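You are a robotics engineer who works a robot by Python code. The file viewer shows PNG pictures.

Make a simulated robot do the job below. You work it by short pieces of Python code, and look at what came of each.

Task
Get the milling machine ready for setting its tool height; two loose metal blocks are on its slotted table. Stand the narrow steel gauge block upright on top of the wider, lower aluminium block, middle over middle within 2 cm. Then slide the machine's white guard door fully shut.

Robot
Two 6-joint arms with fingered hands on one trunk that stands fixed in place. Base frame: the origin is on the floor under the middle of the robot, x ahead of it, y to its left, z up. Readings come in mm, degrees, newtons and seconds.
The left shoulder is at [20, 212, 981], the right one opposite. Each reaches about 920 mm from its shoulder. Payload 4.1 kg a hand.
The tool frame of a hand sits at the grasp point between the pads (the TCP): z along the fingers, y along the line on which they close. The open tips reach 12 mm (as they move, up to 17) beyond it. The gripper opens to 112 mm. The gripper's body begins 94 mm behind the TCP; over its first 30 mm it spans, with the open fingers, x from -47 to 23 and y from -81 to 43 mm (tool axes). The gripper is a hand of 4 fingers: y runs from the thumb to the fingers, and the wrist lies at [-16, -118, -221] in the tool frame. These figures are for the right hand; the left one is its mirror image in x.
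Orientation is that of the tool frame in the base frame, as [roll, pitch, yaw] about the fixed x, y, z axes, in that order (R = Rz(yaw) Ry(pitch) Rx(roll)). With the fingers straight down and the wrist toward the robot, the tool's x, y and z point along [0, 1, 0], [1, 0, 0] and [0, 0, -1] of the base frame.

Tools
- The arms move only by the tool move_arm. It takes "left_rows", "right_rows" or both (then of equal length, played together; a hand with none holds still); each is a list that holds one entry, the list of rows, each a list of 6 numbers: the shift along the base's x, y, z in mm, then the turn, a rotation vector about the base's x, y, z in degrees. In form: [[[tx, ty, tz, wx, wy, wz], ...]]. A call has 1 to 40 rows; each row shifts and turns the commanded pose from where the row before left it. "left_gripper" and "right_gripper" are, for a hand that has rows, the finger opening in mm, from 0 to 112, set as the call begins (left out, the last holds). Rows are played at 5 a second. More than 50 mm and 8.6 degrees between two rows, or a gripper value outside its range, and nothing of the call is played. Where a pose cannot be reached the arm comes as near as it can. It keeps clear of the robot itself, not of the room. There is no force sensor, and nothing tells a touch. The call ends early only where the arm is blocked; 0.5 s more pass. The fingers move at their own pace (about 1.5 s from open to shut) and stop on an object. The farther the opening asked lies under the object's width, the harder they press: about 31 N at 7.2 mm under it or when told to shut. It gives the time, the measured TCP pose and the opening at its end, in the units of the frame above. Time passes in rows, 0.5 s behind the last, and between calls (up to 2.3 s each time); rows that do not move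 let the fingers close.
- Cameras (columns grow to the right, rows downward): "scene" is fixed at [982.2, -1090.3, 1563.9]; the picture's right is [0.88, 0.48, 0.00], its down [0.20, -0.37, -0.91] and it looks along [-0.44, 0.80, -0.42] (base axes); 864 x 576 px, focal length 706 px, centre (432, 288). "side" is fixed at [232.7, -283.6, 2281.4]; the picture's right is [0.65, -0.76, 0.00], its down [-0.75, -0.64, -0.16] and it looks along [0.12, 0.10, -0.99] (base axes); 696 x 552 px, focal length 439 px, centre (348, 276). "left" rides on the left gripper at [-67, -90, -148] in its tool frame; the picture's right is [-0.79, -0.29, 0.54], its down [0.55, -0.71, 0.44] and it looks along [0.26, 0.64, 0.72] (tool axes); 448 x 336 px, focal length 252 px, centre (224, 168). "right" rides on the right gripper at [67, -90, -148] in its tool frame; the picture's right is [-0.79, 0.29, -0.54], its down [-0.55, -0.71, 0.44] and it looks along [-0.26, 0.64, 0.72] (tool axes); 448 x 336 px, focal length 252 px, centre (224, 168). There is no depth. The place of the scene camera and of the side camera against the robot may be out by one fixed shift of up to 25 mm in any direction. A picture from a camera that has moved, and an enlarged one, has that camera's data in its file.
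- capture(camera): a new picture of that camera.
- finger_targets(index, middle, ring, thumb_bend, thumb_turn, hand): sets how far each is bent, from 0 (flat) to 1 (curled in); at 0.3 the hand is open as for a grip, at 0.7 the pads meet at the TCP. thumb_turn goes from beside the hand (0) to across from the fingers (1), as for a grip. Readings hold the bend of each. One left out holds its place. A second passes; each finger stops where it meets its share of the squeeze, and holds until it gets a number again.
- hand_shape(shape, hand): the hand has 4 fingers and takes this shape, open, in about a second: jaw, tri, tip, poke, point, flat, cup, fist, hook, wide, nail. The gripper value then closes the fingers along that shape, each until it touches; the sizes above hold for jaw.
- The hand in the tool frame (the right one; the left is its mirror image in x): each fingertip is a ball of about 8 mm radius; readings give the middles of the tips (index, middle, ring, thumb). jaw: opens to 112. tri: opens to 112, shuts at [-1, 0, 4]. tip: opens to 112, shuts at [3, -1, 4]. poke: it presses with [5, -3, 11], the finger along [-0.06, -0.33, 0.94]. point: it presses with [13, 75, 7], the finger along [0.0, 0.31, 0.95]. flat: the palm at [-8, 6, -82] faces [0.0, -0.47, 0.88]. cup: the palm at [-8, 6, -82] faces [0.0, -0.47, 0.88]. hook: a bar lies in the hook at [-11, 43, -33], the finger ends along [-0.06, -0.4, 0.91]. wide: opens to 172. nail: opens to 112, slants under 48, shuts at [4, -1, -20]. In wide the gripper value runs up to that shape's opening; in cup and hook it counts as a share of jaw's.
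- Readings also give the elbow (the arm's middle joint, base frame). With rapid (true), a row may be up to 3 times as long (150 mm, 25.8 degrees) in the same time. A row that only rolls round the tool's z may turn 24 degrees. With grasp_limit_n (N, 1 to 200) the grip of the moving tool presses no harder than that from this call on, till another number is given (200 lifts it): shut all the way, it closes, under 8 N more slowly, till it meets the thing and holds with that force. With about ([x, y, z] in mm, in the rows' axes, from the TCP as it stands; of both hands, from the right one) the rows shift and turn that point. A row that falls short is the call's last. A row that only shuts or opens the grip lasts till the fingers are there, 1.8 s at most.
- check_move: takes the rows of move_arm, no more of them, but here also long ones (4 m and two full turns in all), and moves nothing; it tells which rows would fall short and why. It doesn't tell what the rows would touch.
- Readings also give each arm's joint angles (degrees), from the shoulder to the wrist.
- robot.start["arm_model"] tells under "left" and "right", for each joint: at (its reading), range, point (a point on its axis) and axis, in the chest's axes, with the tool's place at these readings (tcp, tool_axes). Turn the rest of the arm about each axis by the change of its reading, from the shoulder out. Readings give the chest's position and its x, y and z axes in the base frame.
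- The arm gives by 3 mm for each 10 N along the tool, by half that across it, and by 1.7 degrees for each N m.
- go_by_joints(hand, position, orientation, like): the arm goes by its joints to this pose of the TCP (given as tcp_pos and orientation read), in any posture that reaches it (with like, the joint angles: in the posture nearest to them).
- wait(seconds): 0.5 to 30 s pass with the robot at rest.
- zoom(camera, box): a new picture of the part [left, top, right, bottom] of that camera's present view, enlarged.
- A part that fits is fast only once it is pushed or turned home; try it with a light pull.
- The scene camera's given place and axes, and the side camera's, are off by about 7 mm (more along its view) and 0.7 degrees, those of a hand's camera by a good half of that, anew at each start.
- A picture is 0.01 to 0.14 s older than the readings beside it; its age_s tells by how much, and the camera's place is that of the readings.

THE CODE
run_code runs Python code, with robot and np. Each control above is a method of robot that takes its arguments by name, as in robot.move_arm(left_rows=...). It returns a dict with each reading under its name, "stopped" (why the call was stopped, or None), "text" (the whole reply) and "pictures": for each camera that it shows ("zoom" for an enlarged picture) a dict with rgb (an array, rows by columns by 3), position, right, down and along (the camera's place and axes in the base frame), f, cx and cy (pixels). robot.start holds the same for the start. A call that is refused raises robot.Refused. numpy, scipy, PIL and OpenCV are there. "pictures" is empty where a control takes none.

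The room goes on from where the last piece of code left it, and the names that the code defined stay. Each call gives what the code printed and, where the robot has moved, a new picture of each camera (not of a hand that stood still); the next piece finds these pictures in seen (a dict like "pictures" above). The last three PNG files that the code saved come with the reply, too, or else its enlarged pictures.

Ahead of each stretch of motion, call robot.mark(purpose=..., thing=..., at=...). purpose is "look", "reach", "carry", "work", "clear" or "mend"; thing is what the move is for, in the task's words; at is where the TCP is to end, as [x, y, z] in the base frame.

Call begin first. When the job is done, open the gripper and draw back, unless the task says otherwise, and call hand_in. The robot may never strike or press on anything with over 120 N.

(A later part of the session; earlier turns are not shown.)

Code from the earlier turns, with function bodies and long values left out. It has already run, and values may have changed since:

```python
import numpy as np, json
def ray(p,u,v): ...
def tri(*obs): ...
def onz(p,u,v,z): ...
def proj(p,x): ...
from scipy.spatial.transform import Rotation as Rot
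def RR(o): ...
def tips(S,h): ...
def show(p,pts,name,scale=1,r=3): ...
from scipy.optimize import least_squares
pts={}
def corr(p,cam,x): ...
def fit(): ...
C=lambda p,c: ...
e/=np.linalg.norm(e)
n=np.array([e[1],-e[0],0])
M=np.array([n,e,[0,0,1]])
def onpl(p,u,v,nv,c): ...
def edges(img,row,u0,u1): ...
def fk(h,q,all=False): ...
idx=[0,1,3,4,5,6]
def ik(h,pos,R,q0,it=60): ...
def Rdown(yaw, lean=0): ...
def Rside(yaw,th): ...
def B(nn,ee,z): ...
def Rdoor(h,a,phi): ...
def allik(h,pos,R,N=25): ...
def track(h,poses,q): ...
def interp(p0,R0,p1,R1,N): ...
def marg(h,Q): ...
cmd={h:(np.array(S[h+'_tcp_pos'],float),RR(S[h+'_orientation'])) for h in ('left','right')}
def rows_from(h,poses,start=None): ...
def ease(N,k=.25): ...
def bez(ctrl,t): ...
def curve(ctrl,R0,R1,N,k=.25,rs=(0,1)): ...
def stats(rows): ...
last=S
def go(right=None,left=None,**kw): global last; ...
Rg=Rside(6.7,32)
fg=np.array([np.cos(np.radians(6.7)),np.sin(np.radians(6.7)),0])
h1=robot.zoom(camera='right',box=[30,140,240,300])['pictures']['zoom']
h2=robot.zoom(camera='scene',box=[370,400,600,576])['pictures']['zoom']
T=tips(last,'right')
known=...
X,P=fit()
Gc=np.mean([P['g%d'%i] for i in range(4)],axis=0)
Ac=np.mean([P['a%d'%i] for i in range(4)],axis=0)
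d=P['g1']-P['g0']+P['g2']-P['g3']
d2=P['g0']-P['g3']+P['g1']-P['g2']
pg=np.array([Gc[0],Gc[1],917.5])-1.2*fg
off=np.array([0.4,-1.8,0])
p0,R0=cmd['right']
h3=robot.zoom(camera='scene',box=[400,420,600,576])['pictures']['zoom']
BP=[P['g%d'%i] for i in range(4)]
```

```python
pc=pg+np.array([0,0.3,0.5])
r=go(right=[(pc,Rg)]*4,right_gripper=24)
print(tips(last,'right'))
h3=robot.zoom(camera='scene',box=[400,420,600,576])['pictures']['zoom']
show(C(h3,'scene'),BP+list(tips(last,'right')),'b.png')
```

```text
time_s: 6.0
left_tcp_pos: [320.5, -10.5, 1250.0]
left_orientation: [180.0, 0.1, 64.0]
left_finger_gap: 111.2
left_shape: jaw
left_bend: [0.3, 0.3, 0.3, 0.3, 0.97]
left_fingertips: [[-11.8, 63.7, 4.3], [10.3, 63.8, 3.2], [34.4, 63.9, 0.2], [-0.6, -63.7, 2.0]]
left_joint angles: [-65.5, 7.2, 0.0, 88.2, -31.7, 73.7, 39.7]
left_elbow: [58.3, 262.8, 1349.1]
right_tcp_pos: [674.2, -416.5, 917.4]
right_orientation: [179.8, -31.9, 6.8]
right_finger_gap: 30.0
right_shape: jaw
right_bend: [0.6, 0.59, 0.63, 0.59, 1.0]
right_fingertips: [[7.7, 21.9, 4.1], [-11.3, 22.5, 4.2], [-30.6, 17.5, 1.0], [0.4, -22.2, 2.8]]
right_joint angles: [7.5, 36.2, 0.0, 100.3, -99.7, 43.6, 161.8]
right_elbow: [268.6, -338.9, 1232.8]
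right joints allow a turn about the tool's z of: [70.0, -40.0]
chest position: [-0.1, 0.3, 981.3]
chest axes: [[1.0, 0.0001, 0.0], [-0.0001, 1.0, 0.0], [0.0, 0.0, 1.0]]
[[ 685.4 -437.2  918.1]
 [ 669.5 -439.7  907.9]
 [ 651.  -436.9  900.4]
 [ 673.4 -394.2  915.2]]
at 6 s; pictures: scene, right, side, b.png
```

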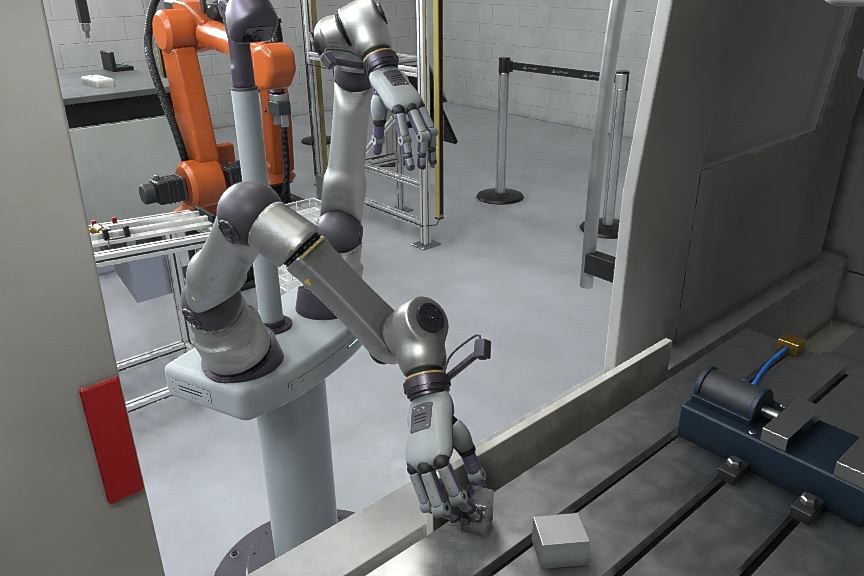

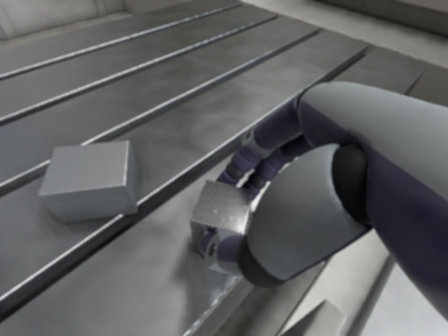

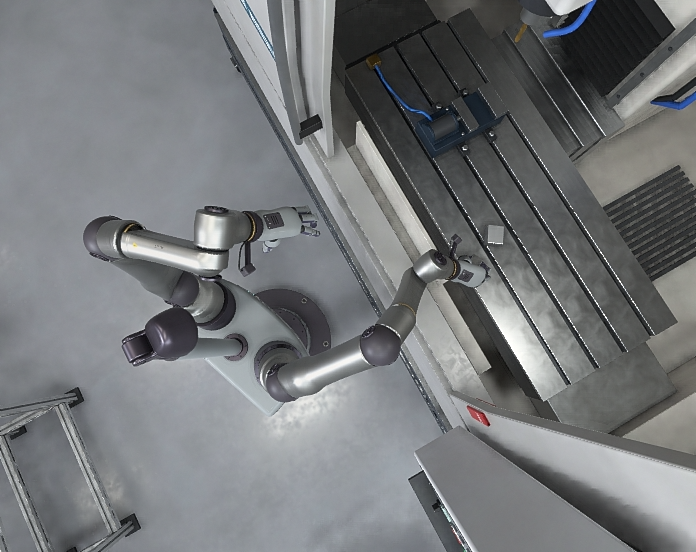

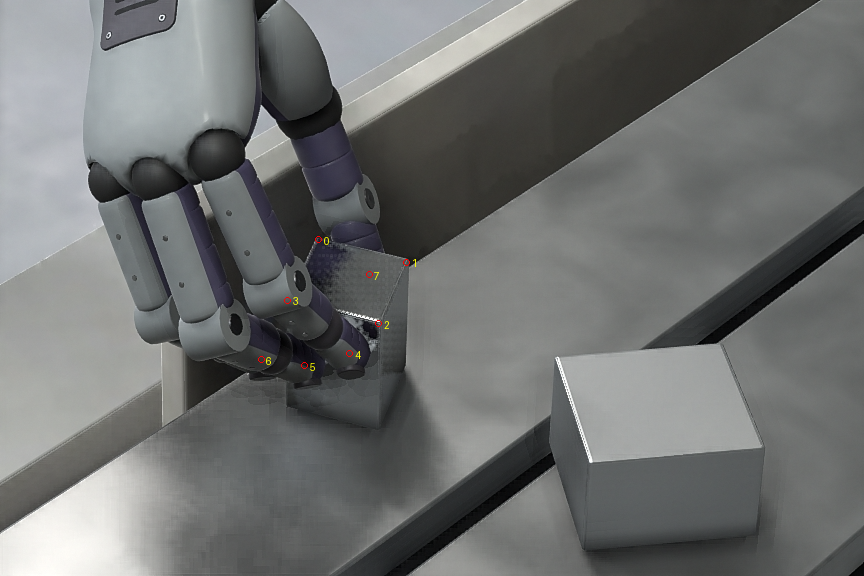

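```python
Rp=Rside(15,32)
pm=np.array(last['right_tcp_pos']); rel=(Gc+[0,0.6,0]-pm); Rz=Rot.from_euler('z',8.3,degrees=True).as_matrix()
pp=np.array([Ac[0],Ac[1],0])-(Rz@rel)*[1,1,0]; pp[2]=pm[2]+(Ac[2]-882.4)
hov=pp+[0,0,14]
p0,R0=cmd['right']
path2=curve([p0,p0+[0,0,62],p0+[15,0,80],hov+[-25,0,18],hov],R0,Rp,10,k=.3,rs=(.25,1))
print(pp,np.array([p for p,R in path2]),stats(rows_from('right',path2)))
robot.mark(purpose='carry',thing='steel gauge block',at=[float(v) for v in pp])
r=go(right=path2)
h4=robot.zoom(camera='scene',box=[470,420,670,576])['pictures']['zoom']
h5=robot.zoom(camera='right',box=[150,140,310,300])['pictures']['zoom']
h6=robot.zoom(camera='side',box=[440,190,556,282])['pictures']['zoom']
```

```text
[ 787.2 -411.9  955.6] [[ 674.2 -417.3  921.9]
 [ 674.6 -417.2  933.6]
 [ 677.5 -417.2  952.8]
 [ 688.2 -416.7  973.2]
 [ 708.6 -415.6  984.1]
 [ 731.8 -414.3  985.8]
 [ 754.9 -413.1  982.5]
 [ 773.4 -412.2  976.8]
 [ 784.  -411.9  971.7]
 [ 787.2 -411.9  969.6]] (10, np.float64(23.3), np.float64(1.6))
time_s: 8.5
left_tcp_pos: [320.6, -10.6, 1249.9]
left_orientation: [179.9, 0.0, 63.9]
left_finger_gap: 111.2
left_shape: jaw
left_bend: [0.3, 0.3, 0.3, 0.3, 0.97]
left_fingertips: [[-11.8, 63.7, 4.3], [10.3, 63.8, 3.2], [34.4, 63.9, 0.2], [-0.6, -63.7, 2.0]]
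left_joint angles: [-65.5, 7.2, 0.0, 88.2, -31.7, 73.6, 39.7]
left_elbow: [58.3, 262.8, 1349.1]
right_tcp_pos: [787.6, -411.7, 969.4]
right_orientation: [-179.9, -31.9, 14.8]
right_finger_gap: 26.5
right_shape: jaw
right_bend: [0.6, 0.6, 0.65, 0.59, 1.0]
right_fingertips: [[7.4, 20.9, 4.3], [-11.7, 21.3, 5.3], [-29.8, 14.5, 0.6], [-0.2, -25.1, 2.8]]
right_joint angles: [2.9, 52.1, 0.0, 56.9, -68.4, 44.1, 117.1]
right_elbow: [336.8, -295.5, 1161.8]
right joints allow a turn about the tool's z of: [10.0, -40.0]
chest position: [0.0, 0.2, 981.3]
chest axes: [[1.0, 0.0, -0.0001], [0.0, 1.0, 0.0001], [0.0001, -0.0001, 1.0]]
at 8 s; pictures: scene, right, side, 033_zoom.png, 034_zoom.png, 035_zoom.png
```

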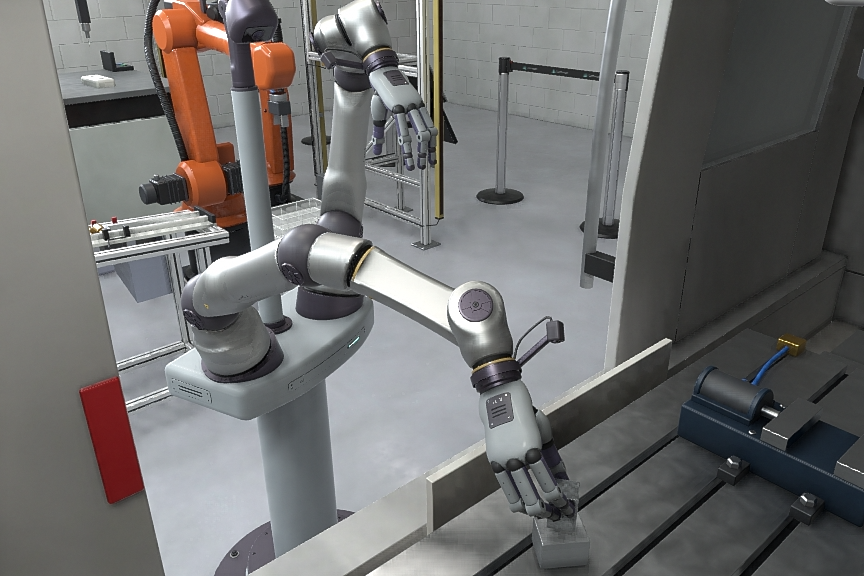

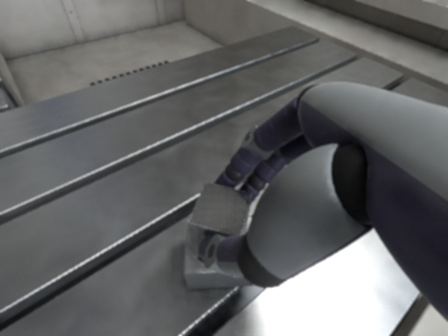

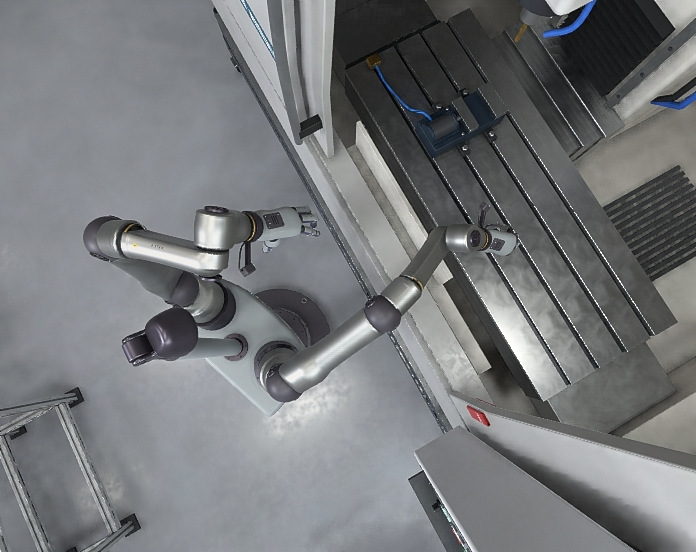

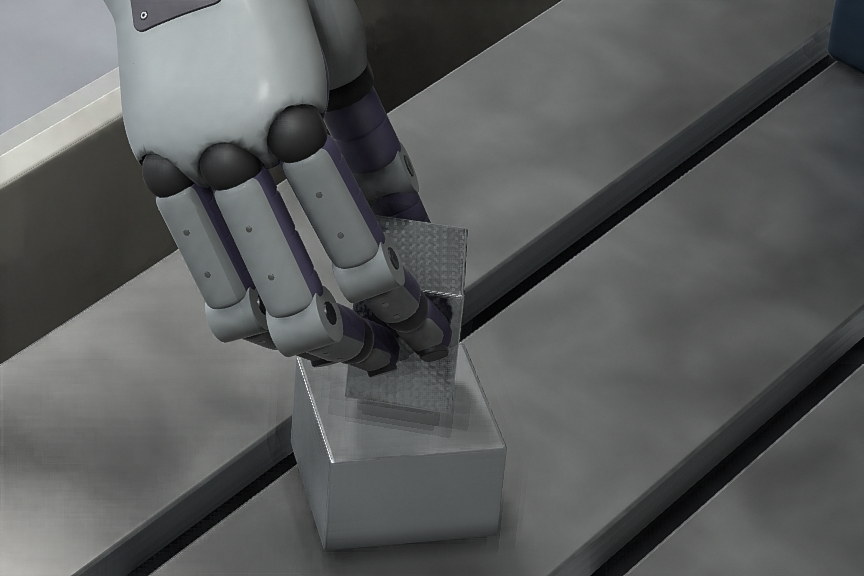

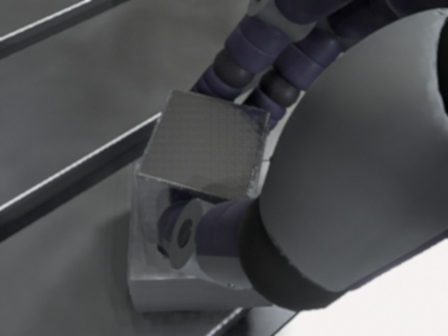

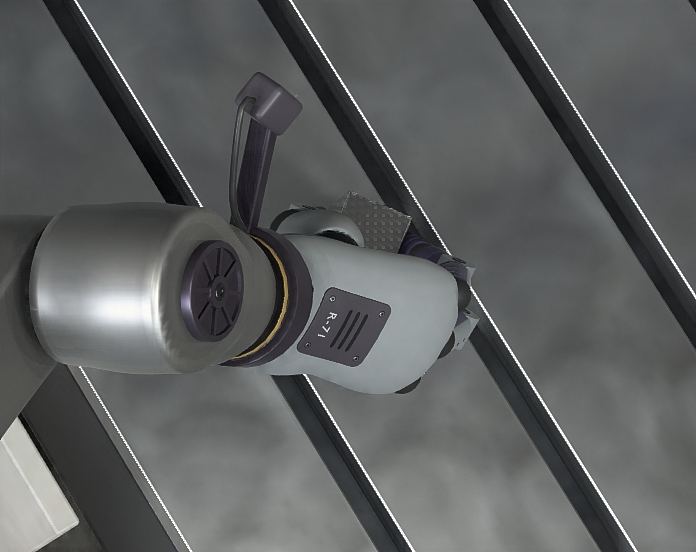

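```python
W=33.4/2;H=48.5
loc={'0':(-W,W,H),'1':(W,W,H),'2':(W,-W,H),'3':(-W,-W,H),'2b':(W,-W,0),'3b':(-W,-W,0),'0b':(-W,W,0),'1b':(W,W,0)}
def fitblock(obs,x0):
    def res(x):
        R=RR(x[3:]);o=[]
        for p,k,uv in obs:
            Xw=x[:3]+R@np.array(loc[k]);o+=list((proj(p,Xw)-uv)*np.linalg.norm(Xw-p['position'])/p['f'])
        return o
    o=least_squares(res,x0);print(o.x,np.round(o.fun,1));return o.x
c4,c5,c6=C(h4,'scene'),C(h5,'right'),C(h6,'side')
xb=fitblock([(c4,'1',(467,229)),(c4,'2',(463,294)),(c4,'2b',(453,413)),(c4,'3b',(346,397)),(c5,'0',(258,199)),(c5,'1',(139,171)),(c5,'2',(175,91)),(c5,'3',(269,114)),(c6,'1',(352,192)),(c6,'2',(411,218))],[788,-412,935,0,0,15])
print([xb[:3]+RR(xb[3:])@np.array(loc[k]) for k in ('0b','1b','2b','3b')],Ac)
```

```text
[ 787.2 -409.7  932.6    0.6   -0.1   16.9] [-1.6 -0.6 -0.6  0.7 -0.8 -0.9  0.8  0.1 -3.   0.4  0.4  0.5 -0.7 -0.6
 -0.2 -0.8 -0.5  0.9  0.8  0.7]
[array([ 766.3, -398.6,  932.8]), array([ 798.3, -388.9,  932.9]), array([ 808. , -420.9,  932.5]), array([ 776.1, -430.6,  932.4])] [ 788.4 -412.1  920.6]
at 8 s; pictures: none, as the robot has not moved
```

```python
p0,R0=cmd['right']
pd=p0+[1,-2.2,-13.3]
robot.mark(purpose='carry',thing='steel gauge block',at=[float(v) for v in pd])
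r=go(right=[(p0+[.6,-1.3,-4.5],Rp),(p0+[1,-2.2,-9],Rp),(p0+[1,-2.2,-11.8],Rp),(pd,Rp)])
h4=robot.zoom(camera='scene',box=[490,450,640,576])['pictures']['zoom']
c4=C(h4,'scene')
xs=xb.copy();xs[:3]=[788.2,-411.9,920.6];xs[3:5]=0
show(c4,[xs[:3]+RR(xs[3:])@np.array(loc[k]) for k in ('1','2','2b','3b')]+[P['a%d'%i] for i in range(4)],'a.png')
```

```text
time_s: 9.8
left_tcp_pos: [320.6, -10.6, 1250.0]
left_orientation: [179.9, 0.0, 63.9]
left_finger_gap: 111.2
left_shape: jaw
left_bend: [0.3, 0.3, 0.3, 0.3, 0.97]
left_fingertips: [[-11.8, 63.7, 4.3], [10.3, 63.8, 3.2], [34.4, 63.9, 0.2], [-0.6, -63.7, 2.0]]
left_joint angles: [-65.5, 7.2, 0.0, 88.2, -31.7, 73.7, 39.7]
left_elbow: [58.3, 262.8, 1349.1]
right_tcp_pos: [790.4, -415.0, 957.3]
right_orientation: [180.0, -32.0, 14.9]
right_finger_gap: 26.5
right_shape: jaw
right_bend: [0.6, 0.6, 0.65, 0.59, 1.0]
right_fingertips: [[7.4, 20.9, 4.3], [-11.7, 21.3, 5.3], [-29.8, 14.5, 0.6], [-0.2, -25.1, 2.8]]
right_joint angles: [3.7, 52.7, 0.0, 57.6, -69.8, 42.9, 118.6]
right_elbow: [334.4, -299.1, 1159.4]
right joints allow a turn about the tool's z of: [10.0, -40.0]
chest position: [0.0, 0.3, 981.3]
chest axes: [[1.0, 0.0, -0.0001], [0.0, 1.0, 0.0], [0.0001, 0.0, 1.0]]
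at 10 s; pictures: scene, right, side, a.png
```

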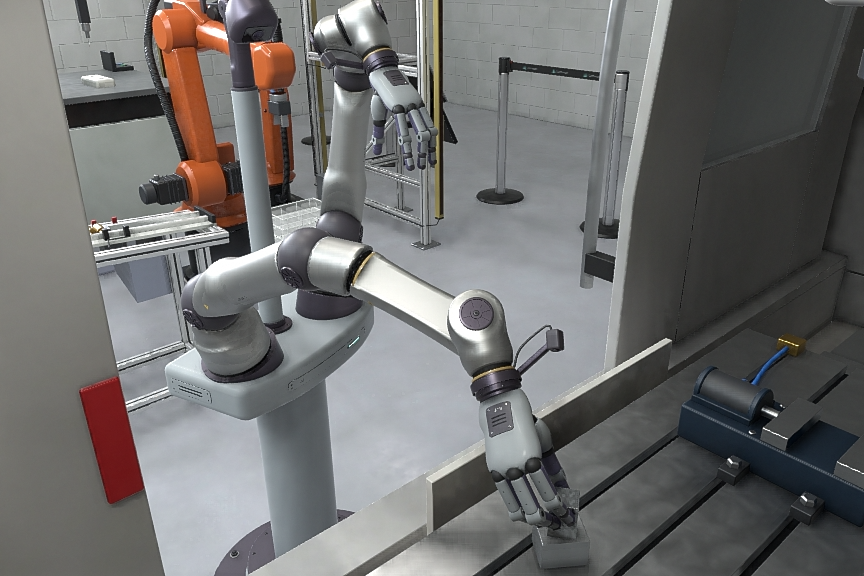

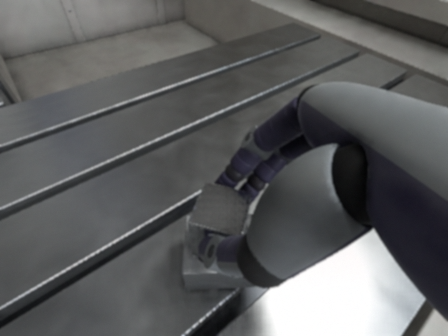

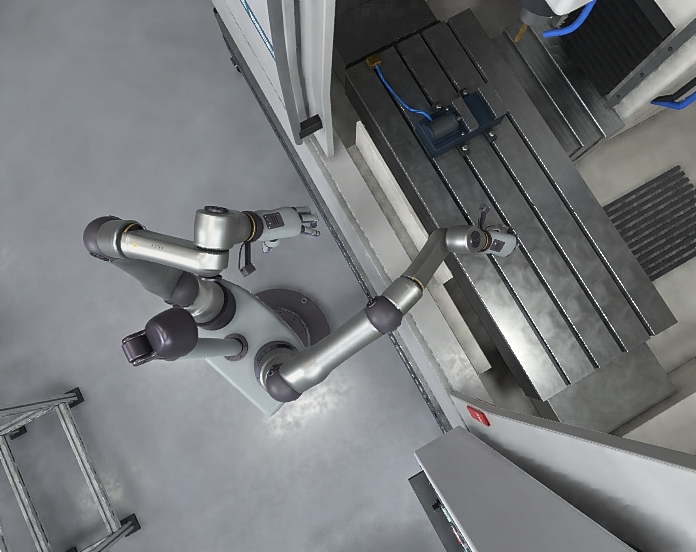

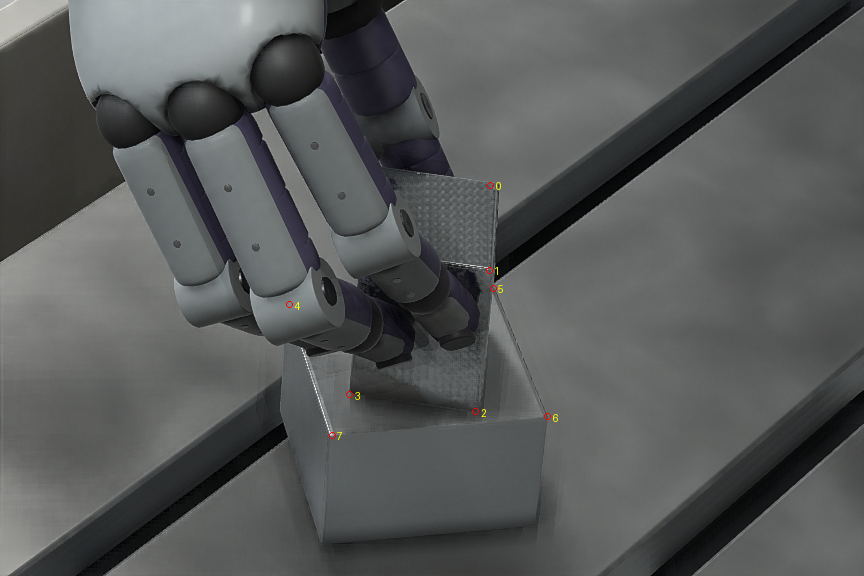

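```python
print('n,e',n,e,M@P['h_bot'],M@P['br_top'])
HN,HE=478.5,461
def segd(p,q,r,s):
    t=np.linspace(0,1,25)[:,None];A_=p+(q-p)*t;B_=r+(s-r)*t
    return np.linalg.norm(A_[:,None]-B_[None],axis=2).min()
def caps(h,q):
    p,R,J,AX=fk(h,q,True);m=1 if h=='right' else -1
    T=lambda v:p+R@(np.array(v,float)*[m,1,1])
    w5=J[5]-AX[5]*0
    return [(J[0],J[1],58,'base'),(J[1],J[3],50,'upper'),(J[3],J[4],50,'elb'),(J[4],J[5],45,'fore'),(J[5],J[6],52,'wr'),(J[6],T([-14,-30,-110]),45,'palm'),(T([-14,0,-94]),T([-12,40,-20]),40,'fing'),(T([0,-45,-94]),T([0,-40,0]),22,'thumb'),(T([67,-90,-148]),T([67,-90,-148.1]),28,'cam')]
def clear(ql,qr):
    return min((segd(a_[0],a_[1],b_[0],b_[1])-a_[2]-b_[2],a_[3],b_[3]) for a_ in caps('left',ql) for b_ in caps('right',qr))
ZH=1105
for a_ in (55,60,65):
    R=Rdoor('left',a_,0)
    qs,er=ik('left',B(HN,HE,ZH),R,[24,29,0,105,-83,-63,122])
    QL,E=track('left',[(B(HN,x,ZH),R) for x in list(np.linspace(HE,-440,19))+[-460,-480,-490]],qs)
    print(a_,E.round(),QL[[0,10,-3,-2,-1]].round())
R=Rdoor('left',60,0)
qs,er=ik('left',B(HN,HE,ZH),R,[24,29,0,105,-83,-63,122])
QL,E=track('left',[(B(HN,x,ZH),R) for x in np.linspace(HE,-475,20)],qs)
for i in (0,6,10,14,17,19): print(i,(fk('left',QL[i],True)[2]@M.T).round().tolist())
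for qr in ([-20,-12,0,90,-44,80,39],[0,-30,0,90,-60,60,100],[20,-30,0,90,-70,50,110],[30,-20,0,100,-70,50,110],[45,-20,0,100,-70,50,110],[60,-10,0,110,-70,50,110],[10,-45,0,90,-70,50,110],[75,0,0,110,-70,50,110]):
    p,R_,J,_=fk('right',qr,True)
    print(qr,'tcp',(M@p).round(),'elb',(M@J[3]).round(),'wr',(M@J[5]).round(),min(clear(q,qr) for q in QL[8:]))
```

```text
n,e [ 0.9 -0.4  0. ] [0.4 0.9 0. ] [479.1 460.8 942.6] [ 481.6  448.1 1020.7]
55 [ 0.  0.  0.  0.  0.  0.  0.  0.  0.  0.  0.  0.  0.  0.  0.  0.  0.  0.
  0.  0. 83. 90.] [[ 22.  26.   0. 110. -75. -60. 117.]
 [-56.  35.   0. 126.  21. -60.  67.]
 [-81.  85.   0.  24.  89. -43.  -2.]
 [-81.  96.   0.   2. 104. -44. -24.]
 [-80. 103.   0.   2. 112. -46. -35.]]
60 [ 0.  0.  0.  0.  0.  0.  0.  0.  0.  0.  0.  0.  0.  0.  0.  0.  0.  0.
  0.  0.  0. 34.] [[ 23.  29.   0. 105. -83. -63. 123.]
 [-53.  35.   0. 127.  12. -59.  71.]
 [-80.  81.   0.  32.  83. -37.   5.]
 [-80.  87.   0.  18.  93. -37.  -8.]
 [-79.  96.   0.   2. 107. -38. -25.]]
65 [0. 0. 0. 0. 0. 0. 0. 0. 0. 0. 0. 0. 0. 0. 0. 0. 0. 0. 0. 0. 0. 0.] [[ 25.  31.   0.  99. -90. -66. 128.]
 [-49.  34.   0. 128.   3. -57.  75.]
 [-79.  78.   0.  37.  76. -32.  12.]
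 [-79.  83.   0.  26.  87. -31.  -0.]
 [-79.  87.   0.  18.  94. -31.  -9.]]
0 [[-37.0, 154.0, 830.0], [-56.0, 206.0, 981.0], [-29.0, 273.0, 1066.0], [59.0, 446.0, 1244.0], [129.0, 495.0, 1198.0], [265.0, 594.0, 1088.0], [330.0, 566.0, 1088.0]]
6 [[-37.0, 154.0, 830.0], [-56.0, 206.0, 981.0], [-27.0, 240.0, 1083.0], [77.0, 317.0, 1313.0], [151.0, 296.0, 1254.0], [265.0, 298.0, 1088.0], [330.0, 271.0, 1088.0]]
10 [[-37.0, 154.0, 830.0], [-56.0, 206.0, 981.0], [-15.0, 206.0, 1085.0], [109.0, 185.0, 1316.0], [171.0, 132.0, 1263.0], [265.0, 101.0, 1089.0], [330.0, 74.0, 1088.0]]
14 [[-37.0, 154.0, 830.0], [-56.0, 206.0, 981.0], [-12.0, 167.0, 1076.0], [111.0, 51.0, 1278.0], [166.0, -23.0, 1247.0], [265.0, -96.0, 1089.0], [330.0, -123.0, 1088.0]]
17 [[-37.0, 154.0, 830.0], [-56.0, 206.0, 981.0], [-9.0, 139.0, 1058.0], [112.0, -39.0, 1209.0], [163.0, -121.0, 1210.0], [265.0, -244.0, 1089.0], [330.0, -271.0, 1088.0]]
19 [[-37.0, 154.0, 830.0], [-56.0, 206.0, 981.0], [-3.0, 119.0, 1028.0], [126.0, -98.0, 1103.0], [172.0, -173.0, 1143.0], [265.0, -342.0, 1089.0], [330.0, -370.0, 1088.0]]
[-20, -12, 0, 90, -44, 80, 39] tcp [ 467. -247. 1248.] elb [ 106. -337. 1326.] wr [ 349. -249. 1469.] (np.float64(7.308223645504583), 'fore', 'upper')
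[0, -30, 0, 90, -60, 60, 100] tcp [ 438. -441. 1402.] elb [ -10. -355. 1301.] wr [ 212. -383. 1496.] (np.float64(39.87112669871232), 'elb', 'upper')
[20, -30, 0, 90, -70, 50, 110] tcp [ 402. -532. 1441.] elb [ -19. -305. 1319.] wr [ 202. -391. 1499.] (np.float64(31.48524663054303), 'elb', 'upper')
[30, -20, 0, 100, -70, 50, 110] tcp [ 469. -545. 1291.] elb [  46. -295. 1338.] wr [ 313. -395. 1420.] (np.float64(13.968159588032336), 'elb', 'upper')
[45, -20, 0, 100, -70, 50, 110] tcp [ 398. -619. 1275.] elb [  54. -273. 1344.] wr [ 295. -433. 1410.] (np.float64(6.882513498282151), 'elb', 'upper')
[60, -10, 0, 110, -70, 50, 110] tcp [ 342. -665. 1107.] elb [ 117. -294. 1340.] wr [ 330. -495. 1292.] (np.float64(-7.4784690478027045), 'elb', 'upper')
[10, -45, 0, 90, -70, 50, 110] tcp [ 279. -533. 1502.] elb [-104. -330. 1267.] wr [  60. -409. 1501.] (np.float64(48.238416549975966), 'elb', 'base')
[75, 0, 0, 110, -70, 50, 110] tcp [ 246. -718. 1017.] elb [ 159. -338. 1319.] wr [ 307. -572. 1213.] (np.float64(-11.479270414585315), 'fore', 'upper')
at 10 s; pictures: none, as the robot has not moved
```

```python
qr_now=last['right_joint angles']
def maxn(h,q): return max(max(c[0]@n,c[1]@n)+c[2] for c in caps(h,q))
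def mine(h,q): return min(min(c[0]@e,c[1]@e)-c[2] for c in caps(h,q))
for nn,ee,z in [(340,-330,1330),(340,-400,1330),(300,-350,1350),(340,-330,1400),(300,-400,1300),(360,-380,1400)]:
  for yaw,th in [(15,32),(0,32),(15,50),(30,32)]:
    R=Rside(yaw,th)
    Q,E=track('right',interp(pd,Rp,B(nn,ee,z),R,12),qr_now)
    q=Q[-1]
    print((nn,ee,z),yaw,th,E.max().round(),q.round().astype(int),round(marg('right',Q)),'maxn',round(maxn('right',q)),'mine',round(mine('right',q)),min(clear(ql,q) for ql in QL[12:]))
```

```text
(340, -330, 1330) 15 32 466.0 [-129  -19    0   89 -103  115  108] 0 maxn 294 mine -398 (np.float64(-30.251105617036103), 'fore', 'upper')
(340, -330, 1330) 0 32 535.0 [-129  -14    0   87 -101  115  119] 0 maxn 251 mine -384 (np.float64(-21.43959737818389), 'fore', 'upper')
(340, -330, 1330) 15 50 392.0 [-129  -29    0  106  -99  115  126] 0 maxn 320 mine -419 (np.float64(-47.088398210244776), 'fore', 'upper')
(340, -330, 1330) 30 32 414.0 [-129  -22    0   88 -114  115   87] 0 maxn 327 mine -406 (np.float64(-35.332277197325375), 'fore', 'upper')
(340, -400, 1330) 15 32 529.0 [-129  -17    0   94 -137  115   69] 0 maxn 250 mine -392 (np.float64(-26.71530217975463), 'fore', 'upper')
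(340, -400, 1330) 0 32 611.0 [-129  -15    0  106 -107  115  104] 0 maxn 238 mine -387 (np.float64(-23.221849619636856), 'fore', 'upper')
(340, -400, 1330) 15 50 0.0 [ 49 -37   0  85  13  63  35] 26 maxn 385 mine -487 (np.float64(17.118656685359653), 'elb', 'upper')
(340, -400, 1330) 30 32 2.0 [-16 -34   0  80 -43  90  60] 25 maxn 399 mine -489 (np.float64(48.23550902942313), 'elb', 'base')
(300, -350, 1350) 15 32 487.0 [-129  -12    0   84 -114  115   95] 0 maxn 248 mine -379 (np.float64(-18.825264010063123), 'fore', 'upper')
(300, -350, 1350) 0 32 543.0 [-129   -7    0   80 -105  115  113] 0 maxn 222 mine -366 (np.float64(-12.102434893280915), 'fore', 'upper')
(300, -350, 1350) 15 50 412.0 [-129  -23    0  101 -104  115  119] 0 maxn 284 mine -406 (np.float64(-35.750595963186406), 'fore', 'upper')
(300, -350, 1350) 30 32 432.0 [-129  -14    0   79 -128  115   72] 0 maxn 283 mine -385 (np.float64(-22.191833042434325), 'fore', 'upper')
(340, -330, 1400) 15 32 217.0 [-92 -16   0  68 -95 115  92] 0 maxn 415 mine -418 (np.float64(-6.474449130757591), 'fore', 'upper')
(340, -330, 1400) 0 32 212.0 [-80 -13   0  71 -92 115 103] 0 maxn 421 mine -406 (np.float64(-3.230651196547001), 'fore', 'upper')
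(340, -330, 1400) 15 50 373.0 [-129  -20    0   89 -122  115   98] 0 maxn 300 mine -400 (np.float64(-31.491451087348473), 'fore', 'upper')
(340, -330, 1400) 30 32 249.0 [-110  -16    0   60 -107  115   76] 0 maxn 406 mine -416 (np.float64(-15.666967500241327), 'fore', 'upper')
(300, -400, 1300) 15 32 479.0 [-129  -25    0   98  -70  115  145] 0 maxn 294 mine -412 (np.float64(-40.75076605215033), 'fore', 'upper')
(300, -400, 1300) 0 32 606.0 [-129  -13    0  100 -113  115  103] 0 maxn 228 mine -382 (np.float64(-20.147243472942918), 'fore', 'upper')
(300, -400, 1300) 15 50 22.0 [ 16 -49   0 102 -23  61  64] 19 maxn 345 mine -487 (np.float64(48.238286776176835), 'elb', 'base')
(300, -400, 1300) 30 32 0.0 [ 14 -39   0  86 -21  78  42] 29 maxn 358 mine -488 (np.float64(43.313572752738935), 'elb', 'upper')
(360, -380, 1400) 15 32 72.0 [-63 -20   0  66 -83 115  82] 0 maxn 433 mine -448 (np.float64(13.407972557920274), 'fore', 'upper')
(360, -380, 1400) 0 32 91.0 [-58 -18   0  70 -86 115  94] 0 maxn 431 mine -438 (np.float64(11.743345035091494), 'fore', 'upper')
(360, -380, 1400) 15 50 328.0 [-129  -23    0   80 -144  115   75] 0 maxn 344 mine -433 (np.float64(-35.54575109796143), 'fore', 'upper')
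(360, -380, 1400) 30 32 40.0 [-62 -21   0  59 -76 115  68] 0 maxn 432 mine -462 (np.float64(15.365138784569012), 'fore', 'upper')
at 10 s; pictures: none, as the robot has not moved
```

```python
out=[]
for q1 in (-15,-5,5):
  for q2 in (-30,-36,-42):
    for q4 in (90,100,110):
      for q5,q6,q7 in ((-60,60,110),(-45,70,90),(-30,70,70)):
        q=np.array([q1,q2,0,q4,q5,q6,q7],float)
        mn,me=maxn('right',q),mine('right',q)
        if mn<425 and me>-500:
            p,R_=fk('right',q)
            c=min(clear(ql,q) for ql in QL[14:])
            ang=np.degrees(Rot.from_matrix(R_@Rp.T).magnitude())
            out.append((np.linalg.norm(p-pd),q.astype(int).tolist(),(M@p).round().tolist(),round(mn),round(me),round(c[0]),c[1:],round(ang)))
for o in sorted(out)[:25]: print(round(o[0]),*o[1:])
```

```text
620 [5, -36, 0, 110, -30, 70, 70] [359.0, -344.0, 1188.0] 413 -435 -19 ('cam', 'fing') 16
626 [-15, -42, 0, 110, -30, 70, 70] [349.0, -287.0, 1230.0] 415 -464 12 ('cam', 'fing') 28
637 [-5, -42, 0, 110, -30, 70, 70] [344.0, -323.0, 1218.0] 403 -434 -3 ('cam', 'fing') 19
642 [5, -36, 0, 110, -45, 70, 90] [375.0, -399.0, 1219.0] 414 -485 15 ('cam', 'thumb') 13
647 [5, -36, 0, 100, -30, 70, 70] [369.0, -365.0, 1253.0] 420 -458 33 ('cam', 'fing') 11
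655 [-5, -42, 0, 110, -45, 70, 90] [363.0, -378.0, 1249.0] 407 -464 27 ('cam', 'fing') 11
655 [5, -42, 0, 110, -30, 70, 70] [332.0, -358.0, 1208.0] 384 -450 -24 ('cam', 'fing') 12
661 [-15, -42, 0, 100, -30, 70, 70] [353.0, -312.0, 1295.0] 416 -464 48 ('elb', 'base') 28
672 [-5, -42, 0, 100, -30, 70, 70] [348.0, -348.0, 1283.0] 404 -460 48 ('elb', 'base') 19
680 [-15, -42, 0, 100, -45, 70, 90] [372.0, -368.0, 1323.0] 421 -464 48 ('elb', 'base') 22
689 [5, -42, 0, 100, -30, 70, 70] [336.0, -382.0, 1273.0] 385 -474 43 ('cam', 'fing') 12
690 [5, -36, 0, 90, -30, 70, 70] [368.0, -390.0, 1318.0] 416 -482 45 ('elb', 'upper') 14
700 [-5, -42, 0, 100, -45, 70, 90] [359.0, -405.0, 1312.0] 400 -492 48 ('elb', 'base') 20
709 [-15, -42, 0, 90, -30, 70, 70] [347.0, -343.0, 1357.0] 408 -490 48 ('elb', 'base') 32
720 [-5, -42, 0, 90, -30, 70, 70] [340.0, -376.0, 1346.0] 394 -487 48 ('elb', 'base') 24
736 [-15, -42, 0, 90, -45, 70, 90] [360.0, -403.0, 1381.0] 406 -499 48 ('elb', 'base') 31
737 [5, -42, 0, 90, -30, 70, 70] [328.0, -408.0, 1337.0] 374 -500 48 ('elb', 'base') 19
at 10 s; pictures: none, as the robot has not moved
```

```python
qpark=np.array([-3,-42,0,97,-32,70,72.])
Rd=Rdoor('left',60,0)
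hp=B(HN,HE,ZH)-4*Rd[:,2]
preL=hp-65*Rd[:,2]
qg,_=ik('left',hp,Rd,[24,29,0,105,-83,-63,122]);qpre,er=ik('left',preL,Rd,qg);print(qg,qpre,er)
ql0=np.array(last['left_joint angles'])
def hand_pts(h,q,gap=80):
    p,R=fk(h,q);m=1 if h=='right' else -1;g=gap/2+8
    L=[(12,g,4),(-11,g,4),(-34,g,0),(0,-g,2),(12,g+18,-45),(-34,g+18,-45),(0,-g-10,-40),(15,25,-94),(-40,25,-94),(0,-60,-100),(67,-90,-148)]
    return np.array([p+R@(np.array(v,float)*[m,1,1]) for v in L])
for t in np.linspace(0,1,13):
    q=ql0+(qpre-ql0)*t;p,R=fk('left',q);hpn=hand_pts('left',q)@M.T
    print(round(t,2),(M@p).round(),(M@R[:,2]).round(2).tolist(),'maxn',hpn[:,0].max().round(),'d_bar',np.hypot(hpn[:,0]-HN,hpn[:,1]-HE).min().round())
```

```text
[ 23.8  28.6   0.  104.9 -83.4 -63.1 123. ] [ 31.6  30.1   0.   97.7 -91.1 -68.7 129.5] 0.0001058851419533525
0.0 [ 303.  104. 1250.] [0.0, -0.0, -1.0] maxn 372.0 d_bar 345.0
0.08 [ 374.  129. 1253.] [0.13, -0.11, -0.99] maxn 434.0 d_bar 293.0
0.17 [ 437.  163. 1255.] [0.27, -0.19, -0.95] maxn 489.0 d_bar 243.0
0.25 [ 490.  203. 1255.] [0.39, -0.25, -0.89] maxn 537.0 d_bar 191.0
0.33 [ 531.  246. 1252.] [0.5, -0.3, -0.81] maxn 576.0 d_bar 143.0
0.42 [ 562.  290. 1244.] [0.58, -0.35, -0.74] maxn 604.0 d_bar 102.0
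0.5 [ 580.  332. 1232.] [0.63, -0.42, -0.65] maxn 621.0 d_bar 71.0
0.58 [ 586.  372. 1215.] [0.66, -0.49, -0.57] maxn 626.0 d_bar 58.0
0.67 [ 580.  409. 1194.] [0.67, -0.57, -0.48] maxn 619.0 d_bar 31.0
0.75 [ 563.  442. 1171.] [0.65, -0.66, -0.38] maxn 602.0 d_bar 29.0
0.83 [ 534.  472. 1147.] [0.61, -0.74, -0.27] maxn 574.0 d_bar 17.0
0.92 [ 494.  498. 1124.] [0.56, -0.81, -0.15] maxn 536.0 d_bar 25.0
1.0 [ 444.  521. 1105.] [0.5, -0.87, -0.0] maxn 488.0 d_bar 81.0
at 10 s; pictures: none, as the robot has not moved
```

```python
from scipy.optimize import minimize
def jpath(x,ts):
    c1=np.zeros(7);c2=np.zeros(7);c1[idx]=x[:6];c2[idx]=x[6:]
    return [bez([ql0,c1,c2,qpre],t) for t in ts]
ts=np.linspace(0,1,17)
def resid(x):
    Qs=jpath(x,ts);r=[];PR=[fk('left',q) for q in Qs]
    for i in range(1,len(Qs)):
        r+=list((PR[i][0]-PR[i-1][0])/30)+list(np.degrees(Rot.from_matrix(PR[i][1]@PR[i-1][1].T).as_rotvec())/7)+list((Qs[i]-Qs[i-1])[idx]/15)
    for q in Qs[1:-1]:
        hpn=hand_pts('left',q)@M.T
        d=np.hypot(hpn[:,0]-HN,hpn[:,1]-HE)
        r.append(max(0,80-d.min())/5); r.append(max(0,hpn[:,0].max()-480)/5); r.append(max(0,q[3]-135)/3)
    return np.array(r)
x0=np.concatenate([(ql0+(qpre-ql0)/3+[10,-15,0,20,0,0,0])[idx],(ql0+(qpre-ql0)*2/3+[15,-15,0,20,0,0,0])[idx]])
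o=least_squares(resid,x0,max_nfev=30);xl=o.x
for t,q in zip(ts,jpath(xl,ts)):
    p,R=fk('left',q);hpn=hand_pts('left',q)@M.T
    print(round(t,2),q.round().astype(int),(M@p).round(),(M@R[:,2]).round(2).tolist(),'maxn',hpn[:,0].max().round(),'d_bar',np.hypot(hpn[:,0]-HN,hpn[:,1]-HE).min().round())
```

```text
0.0 [-66   7   0  88 -32  74  40] [ 303.  104. 1250.] [0.0, -0.0, -1.0] maxn 372.0 d_bar 345.0
0.06 [-60   0   0  99 -33  61  42] [ 315.  137. 1236.] [0.09, -0.1, -0.99] maxn 378.0 d_bar 306.0
0.12 [-53  -5   0 108 -35  50  46] [ 325.  173. 1222.] [0.19, -0.18, -0.97] maxn 382.0 d_bar 263.0
0.19 [-45  -9   0 116 -38  38  49] [ 334.  209. 1208.] [0.28, -0.25, -0.93] maxn 385.0 d_bar 222.0
0.25 [-37 -12   0 122 -41  27  54] [ 340.  244. 1195.] [0.37, -0.3, -0.88] maxn 387.0 d_bar 185.0
0.31 [-28 -14   0 127 -45  16  59] [ 344.  278. 1184.] [0.45, -0.33, -0.83] maxn 390.0 d_bar 155.0
0.38 [-19 -15   0 131 -49   6  64] [ 346.  309. 1175.] [0.51, -0.36, -0.78] maxn 390.0 d_bar 134.0
0.44 [-11 -15   0 134 -54  -4  70] [ 347.  338. 1167.] [0.57, -0.39, -0.72] maxn 390.0 d_bar 121.0
0.5 [ -2 -14   0 135 -59 -13  76] [ 349.  365. 1161.] [0.62, -0.42, -0.67] maxn 390.0 d_bar 110.0
0.56 [  6 -11   0 135 -64 -22  82] [ 351.  390. 1156.] [0.65, -0.46, -0.6] maxn 391.0 d_bar 99.0
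0.62 [ 14  -8   0 134 -69 -30  89] [ 355.  415. 1150.] [0.67, -0.51, -0.54] maxn 394.0 d_bar 88.0
0.69 [ 20  -4   0 131 -73 -38  96] [ 360.  441. 1145.] [0.69, -0.56, -0.46] maxn 399.0 d_bar 80.0
0.75 [ 26   1   0 127 -78 -45 102] [ 367.  465. 1139.] [0.69, -0.62, -0.38] maxn 406.0 d_bar 78.0
0.81 [ 30   7   0 122 -82 -52 109] [ 377.  489. 1132.] [0.67, -0.68, -0.29] maxn 416.0 d_bar 82.0
0.88 [ 32  14   0 115 -86 -58 116] [ 392.  508. 1124.] [0.64, -0.74, -0.19] maxn 432.0 d_bar 86.0
0.94 [ 33  22   0 107 -89 -64 123] [ 413.  521. 1115.] [0.58, -0.81, -0.09] maxn 455.0 d_bar 87.0
1.0 [ 32  30   0  98 -91 -69 130] [ 444.  521. 1105.] [0.5, -0.87, -0.0] maxn 488.0 d_bar 81.0
at 10 s; pictures: none, as the robot has not moved
```

```python
robot.mark(purpose='clear',thing='steel gauge block',at=[float(v) for v in pd])
r=go(right=[(pd,Rp)]*2,right_gripper=72)
h4=robot.zoom(camera='scene',box=[490,450,640,576])['pictures']['zoom']
qr0=np.array(last['right_joint angles'])
qa,er=ik('right',pd-170*Rp[:,2]+[-20,0,0],Rp,qr0);print(qa,er)
qb=np.array([0,-5,0,110,-55,55,100.])
def sample_joint(h,ctrl,N,k=.25):
    T=np.linspace(0,1,161);Qs=[bez(ctrl,t) for t in T];PR=[fk(h,q) for q in Qs]
    ds=[max(np.linalg.norm(PR[i][0]-PR[i-1][0])/45,np.degrees(Rot.from_matrix(PR[i][1]@PR[i-1][1].T).magnitude())/7.5,np.abs(Qs[i]-Qs[i-1]).max()/11) for i in range(1,len(T))]
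    L=np.concatenate([[0],np.cumsum(ds)]);print('units',L[-1]);L/=L[-1]
    p0,R0=cmd[h];dp=p0-PR[0][0];dr=Rot.from_matrix(R0@PR[0][1].T).as_rotvec()
    out=[];qs=[]
    for s in ease(N,k):
        q=bez(ctrl,np.interp(s,L,T));p,R=fk(h,q);qs.append(q)
        out.append((p+dp*(1-s),Rot.from_rotvec(dr*(1-s)).as_matrix()@R))
    return out,qs
N=22
pathR,QR=sample_joint('right',[qr0,qa,qb,qpark],N,.22)
c1=np.zeros(7);c2=np.zeros(7);c1[idx]=xl[:6];c2[idx]=xl[6:]
pathL,QLa=sample_joint('left',[ql0,c1,c2,qpre],N,.22)
print(stats(rows_from('right',pathR)),stats(rows_from('left',pathL)))
for (p,R),q,ql in zip(pathR,QR,QLa): print((M@p).round(),(Rp.T@(p-pd)).round(),round(mine('right',q)),round(clear(ql,q)[0]))
sl=[(hp,Rd)]+[(hp-e*d,Rd) for d in np.linspace(0,936,11)[1:]]
ck=robot.check_move(left_rows=[rows_from('left',pathL+sl)],right_rows=[rows_from('right',pathR+[pathR[-1]]*len(sl))])
print(ck['text'])
```

```text
time_s: 11.5
left_tcp_pos: [320.5, -10.5, 1250.0]
left_orientation: [179.9, 0.0, 63.9]
left_finger_gap: 111.2
left_shape: jaw
left_bend: [0.3, 0.3, 0.3, 0.3, 0.97]
left_fingertips: [[-11.8, 63.7, 4.3], [10.3, 63.8, 3.2], [34.4, 63.9, 0.2], [-0.6, -63.7, 2.0]]
left_joint angles: [-65.5, 7.2, 0.0, 88.2, -31.7, 73.7, 39.7]
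left_elbow: [58.3, 262.8, 1349.1]
right_tcp_pos: [789.7, -414.4, 955.8]
right_orientation: [180.0, -32.0, 14.9]
right_finger_gap: 72.5
right_shape: jaw
right_bend: [0.44, 0.44, 0.44, 0.45, 0.99]
right_fingertips: [[9.7, 42.4, 5.1], [-10.9, 44.1, 5.2], [-31.8, 43.3, 0.9], [-0.4, -44.8, 2.4]]
right_joint angles: [3.8, 52.8, 0.0, 57.7, -70.0, 42.8, 118.9]
right_elbow: [336.7, -299.1, 1159.5]
right joints allow a turn about the tool's z of: [10.0, -40.0]
chest position: [-0.1, 0.3, 981.3]
chest axes: [[1.0, 0.0, 0.0], [0.0, 1.0, 0.0], [0.0, 0.0, 1.0]]
[  0.9  28.5   0.   76.  -64.6  47.6 112.4] 0.0023833711751314788
units 15.768487364465036
units 15.240432520926156
(22, np.float64(41.3), np.float64(3.1)) (22, np.float64(33.2), np.float64(6.7))
[ 882. -110.  960.] [ 0.  0. -4.] -249 197
[ 877. -114.  971.] [  1.   1. -17.] -249 197
[ 868. -121.  989.] [  1.   1. -38.] -249 197
[ 854. -132. 1013.] [ -1.   1. -68.] -249 197
[ 833. -146. 1042.] [  -8.    1. -106.] -249 197
[ 807. -163. 1069.] [ -20.   -1. -146.] -260 197
[ 779. -180. 1095.] [ -34.   -3. -184.] -276 197
[ 749. -197. 1117.] [ -51.   -7. -222.] -291 197
[ 718. -215. 1138.] [ -70.  -10. -258.] -306 197
[ 686. -232. 1158.] [ -90.  -15. -294.] -321 197
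[ 653. -249. 1176.] [-112.  -20. -329.] -335 197
[ 620. -266. 1193.] [-134.  -26. -363.] -351 197
[ 585. -282. 1209.] [-157.  -33. -396.] -367 197
[ 550. -298. 1224.] [-181.  -41. -429.] -383 197
[ 515. -313. 1239.] [-205.  -50. -462.] -398 197
[ 478. -327. 1254.] [-229.  -59. -494.] -413 197
[ 442. -340. 1268.] [-253.  -70. -526.] -429 197
[ 408. -352. 1281.] [-276.  -81. -555.] -444 197
[ 381. -360. 1291.] [-293.  -89. -578.] -455 197
[ 362. -366. 1298.] [-306.  -96. -594.] -462 197
[ 350. -369. 1302.] [-313. -100. -603.] -467 197
[ 346. -371. 1303.] [-316. -101. -606.] -468 197
every row is in reach
left fingertips at the last pose, as now bent (base frame): [[342.0, -603.0, 1116.0], [343.0, -603.0, 1093.0], [342.0, -599.0, 1070.0], [216.0, -622.0, 1104.0]]
right fingertips at the last pose, as now bent (base frame): [[220.0, -504.0, 1304.0], [207.0, -510.0, 1289.0], [191.0, -516.0, 1276.0], [177.0, -427.0, 1304.0]]
at 12 s; pictures: scene, right, side, 041_zoom.png
```

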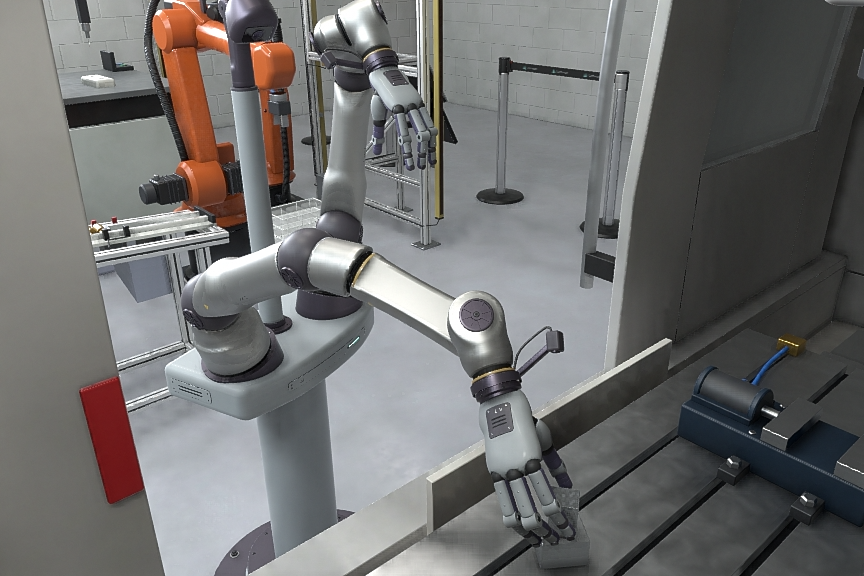

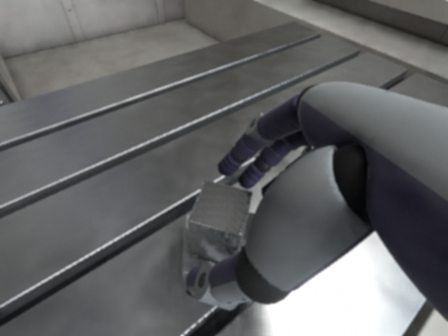

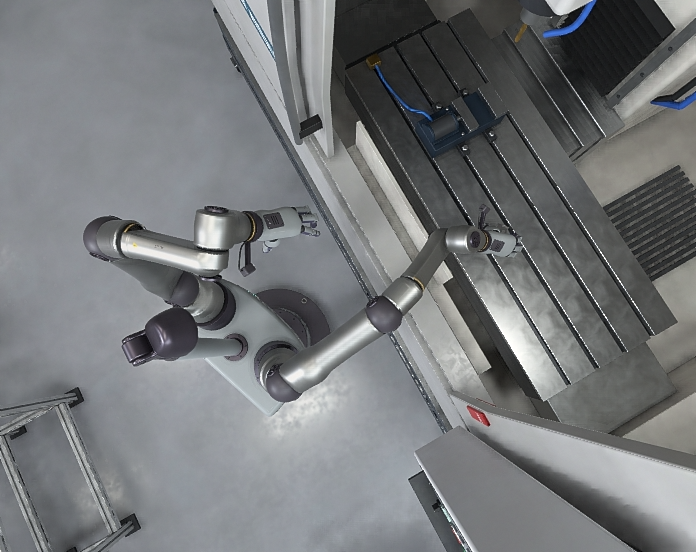

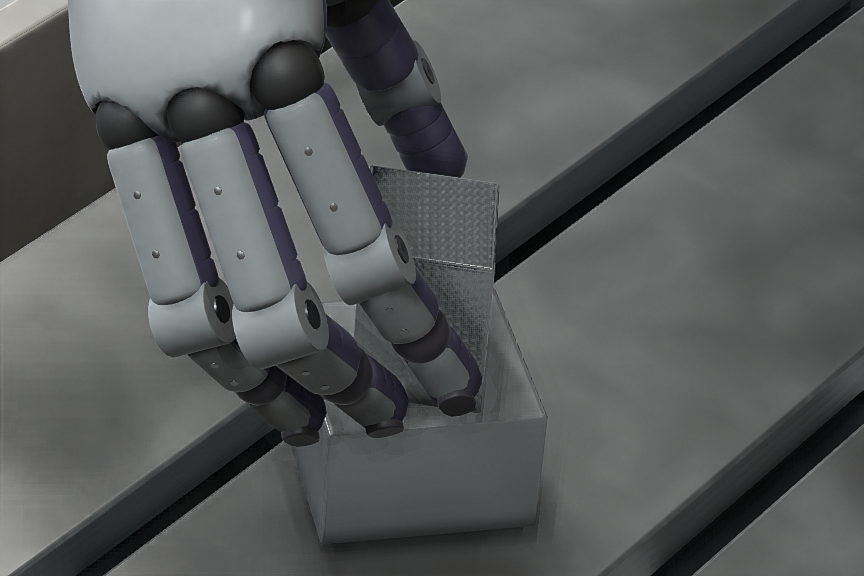

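```python
robot.mark(purpose='clear',thing='steel gauge block',at=[float(v) for v in pathR[-1][0]])
r=go(right=pathR)
k1=robot.zoom(camera='scene',box=[490,460,640,576])['pictures']['zoom']
k2=robot.zoom(camera='side',box=[440,190,556,282])['pictures']['zoom']
```

```text
time_s: 16.3
left_tcp_pos: [320.5, -10.5, 1250.0]
left_orientation: [179.9, 0.0, 63.9]
left_finger_gap: 111.2
left_shape: jaw
left_bend: [0.3, 0.3, 0.3, 0.3, 0.97]
left_fingertips: [[-11.8, 63.7, 4.3], [10.3, 63.8, 3.2], [34.4, 63.9, 0.2], [-0.6, -63.7, 2.0]]
left_joint angles: [-65.5, 7.2, 0.0, 88.2, -31.6, 73.7, 39.7]
left_elbow: [58.3, 262.8, 1349.1]
right_tcp_pos: [193.0, -468.8, 1303.0]
right_orientation: [-173.8, -46.7, 19.7]
right_finger_gap: 72.6
right_shape: jaw
right_bend: [0.44, 0.44, 0.44, 0.45, 0.99]
right_fingertips: [[9.7, 42.4, 5.1], [-10.9, 44.1, 5.2], [-31.8, 43.3, 0.9], [-0.4, -44.8, 2.4]]
right_joint angles: [-6.4, -42.3, 0.0, 97.3, -34.6, 71.7, 74.5]
right_elbow: [-204.8, -337.6, 1252.6]
right joints allow a turn about the tool's z of: [0.0, 0.0]
chest position: [-0.1, 0.3, 981.3]
chest axes: [[1.0, 0.0, 0.0], [0.0, 1.0, 0.0], [0.0, 0.0, 1.0]]
at 16 s; pictures: scene, right, side, 045_zoom.png, 046_zoom.png
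```

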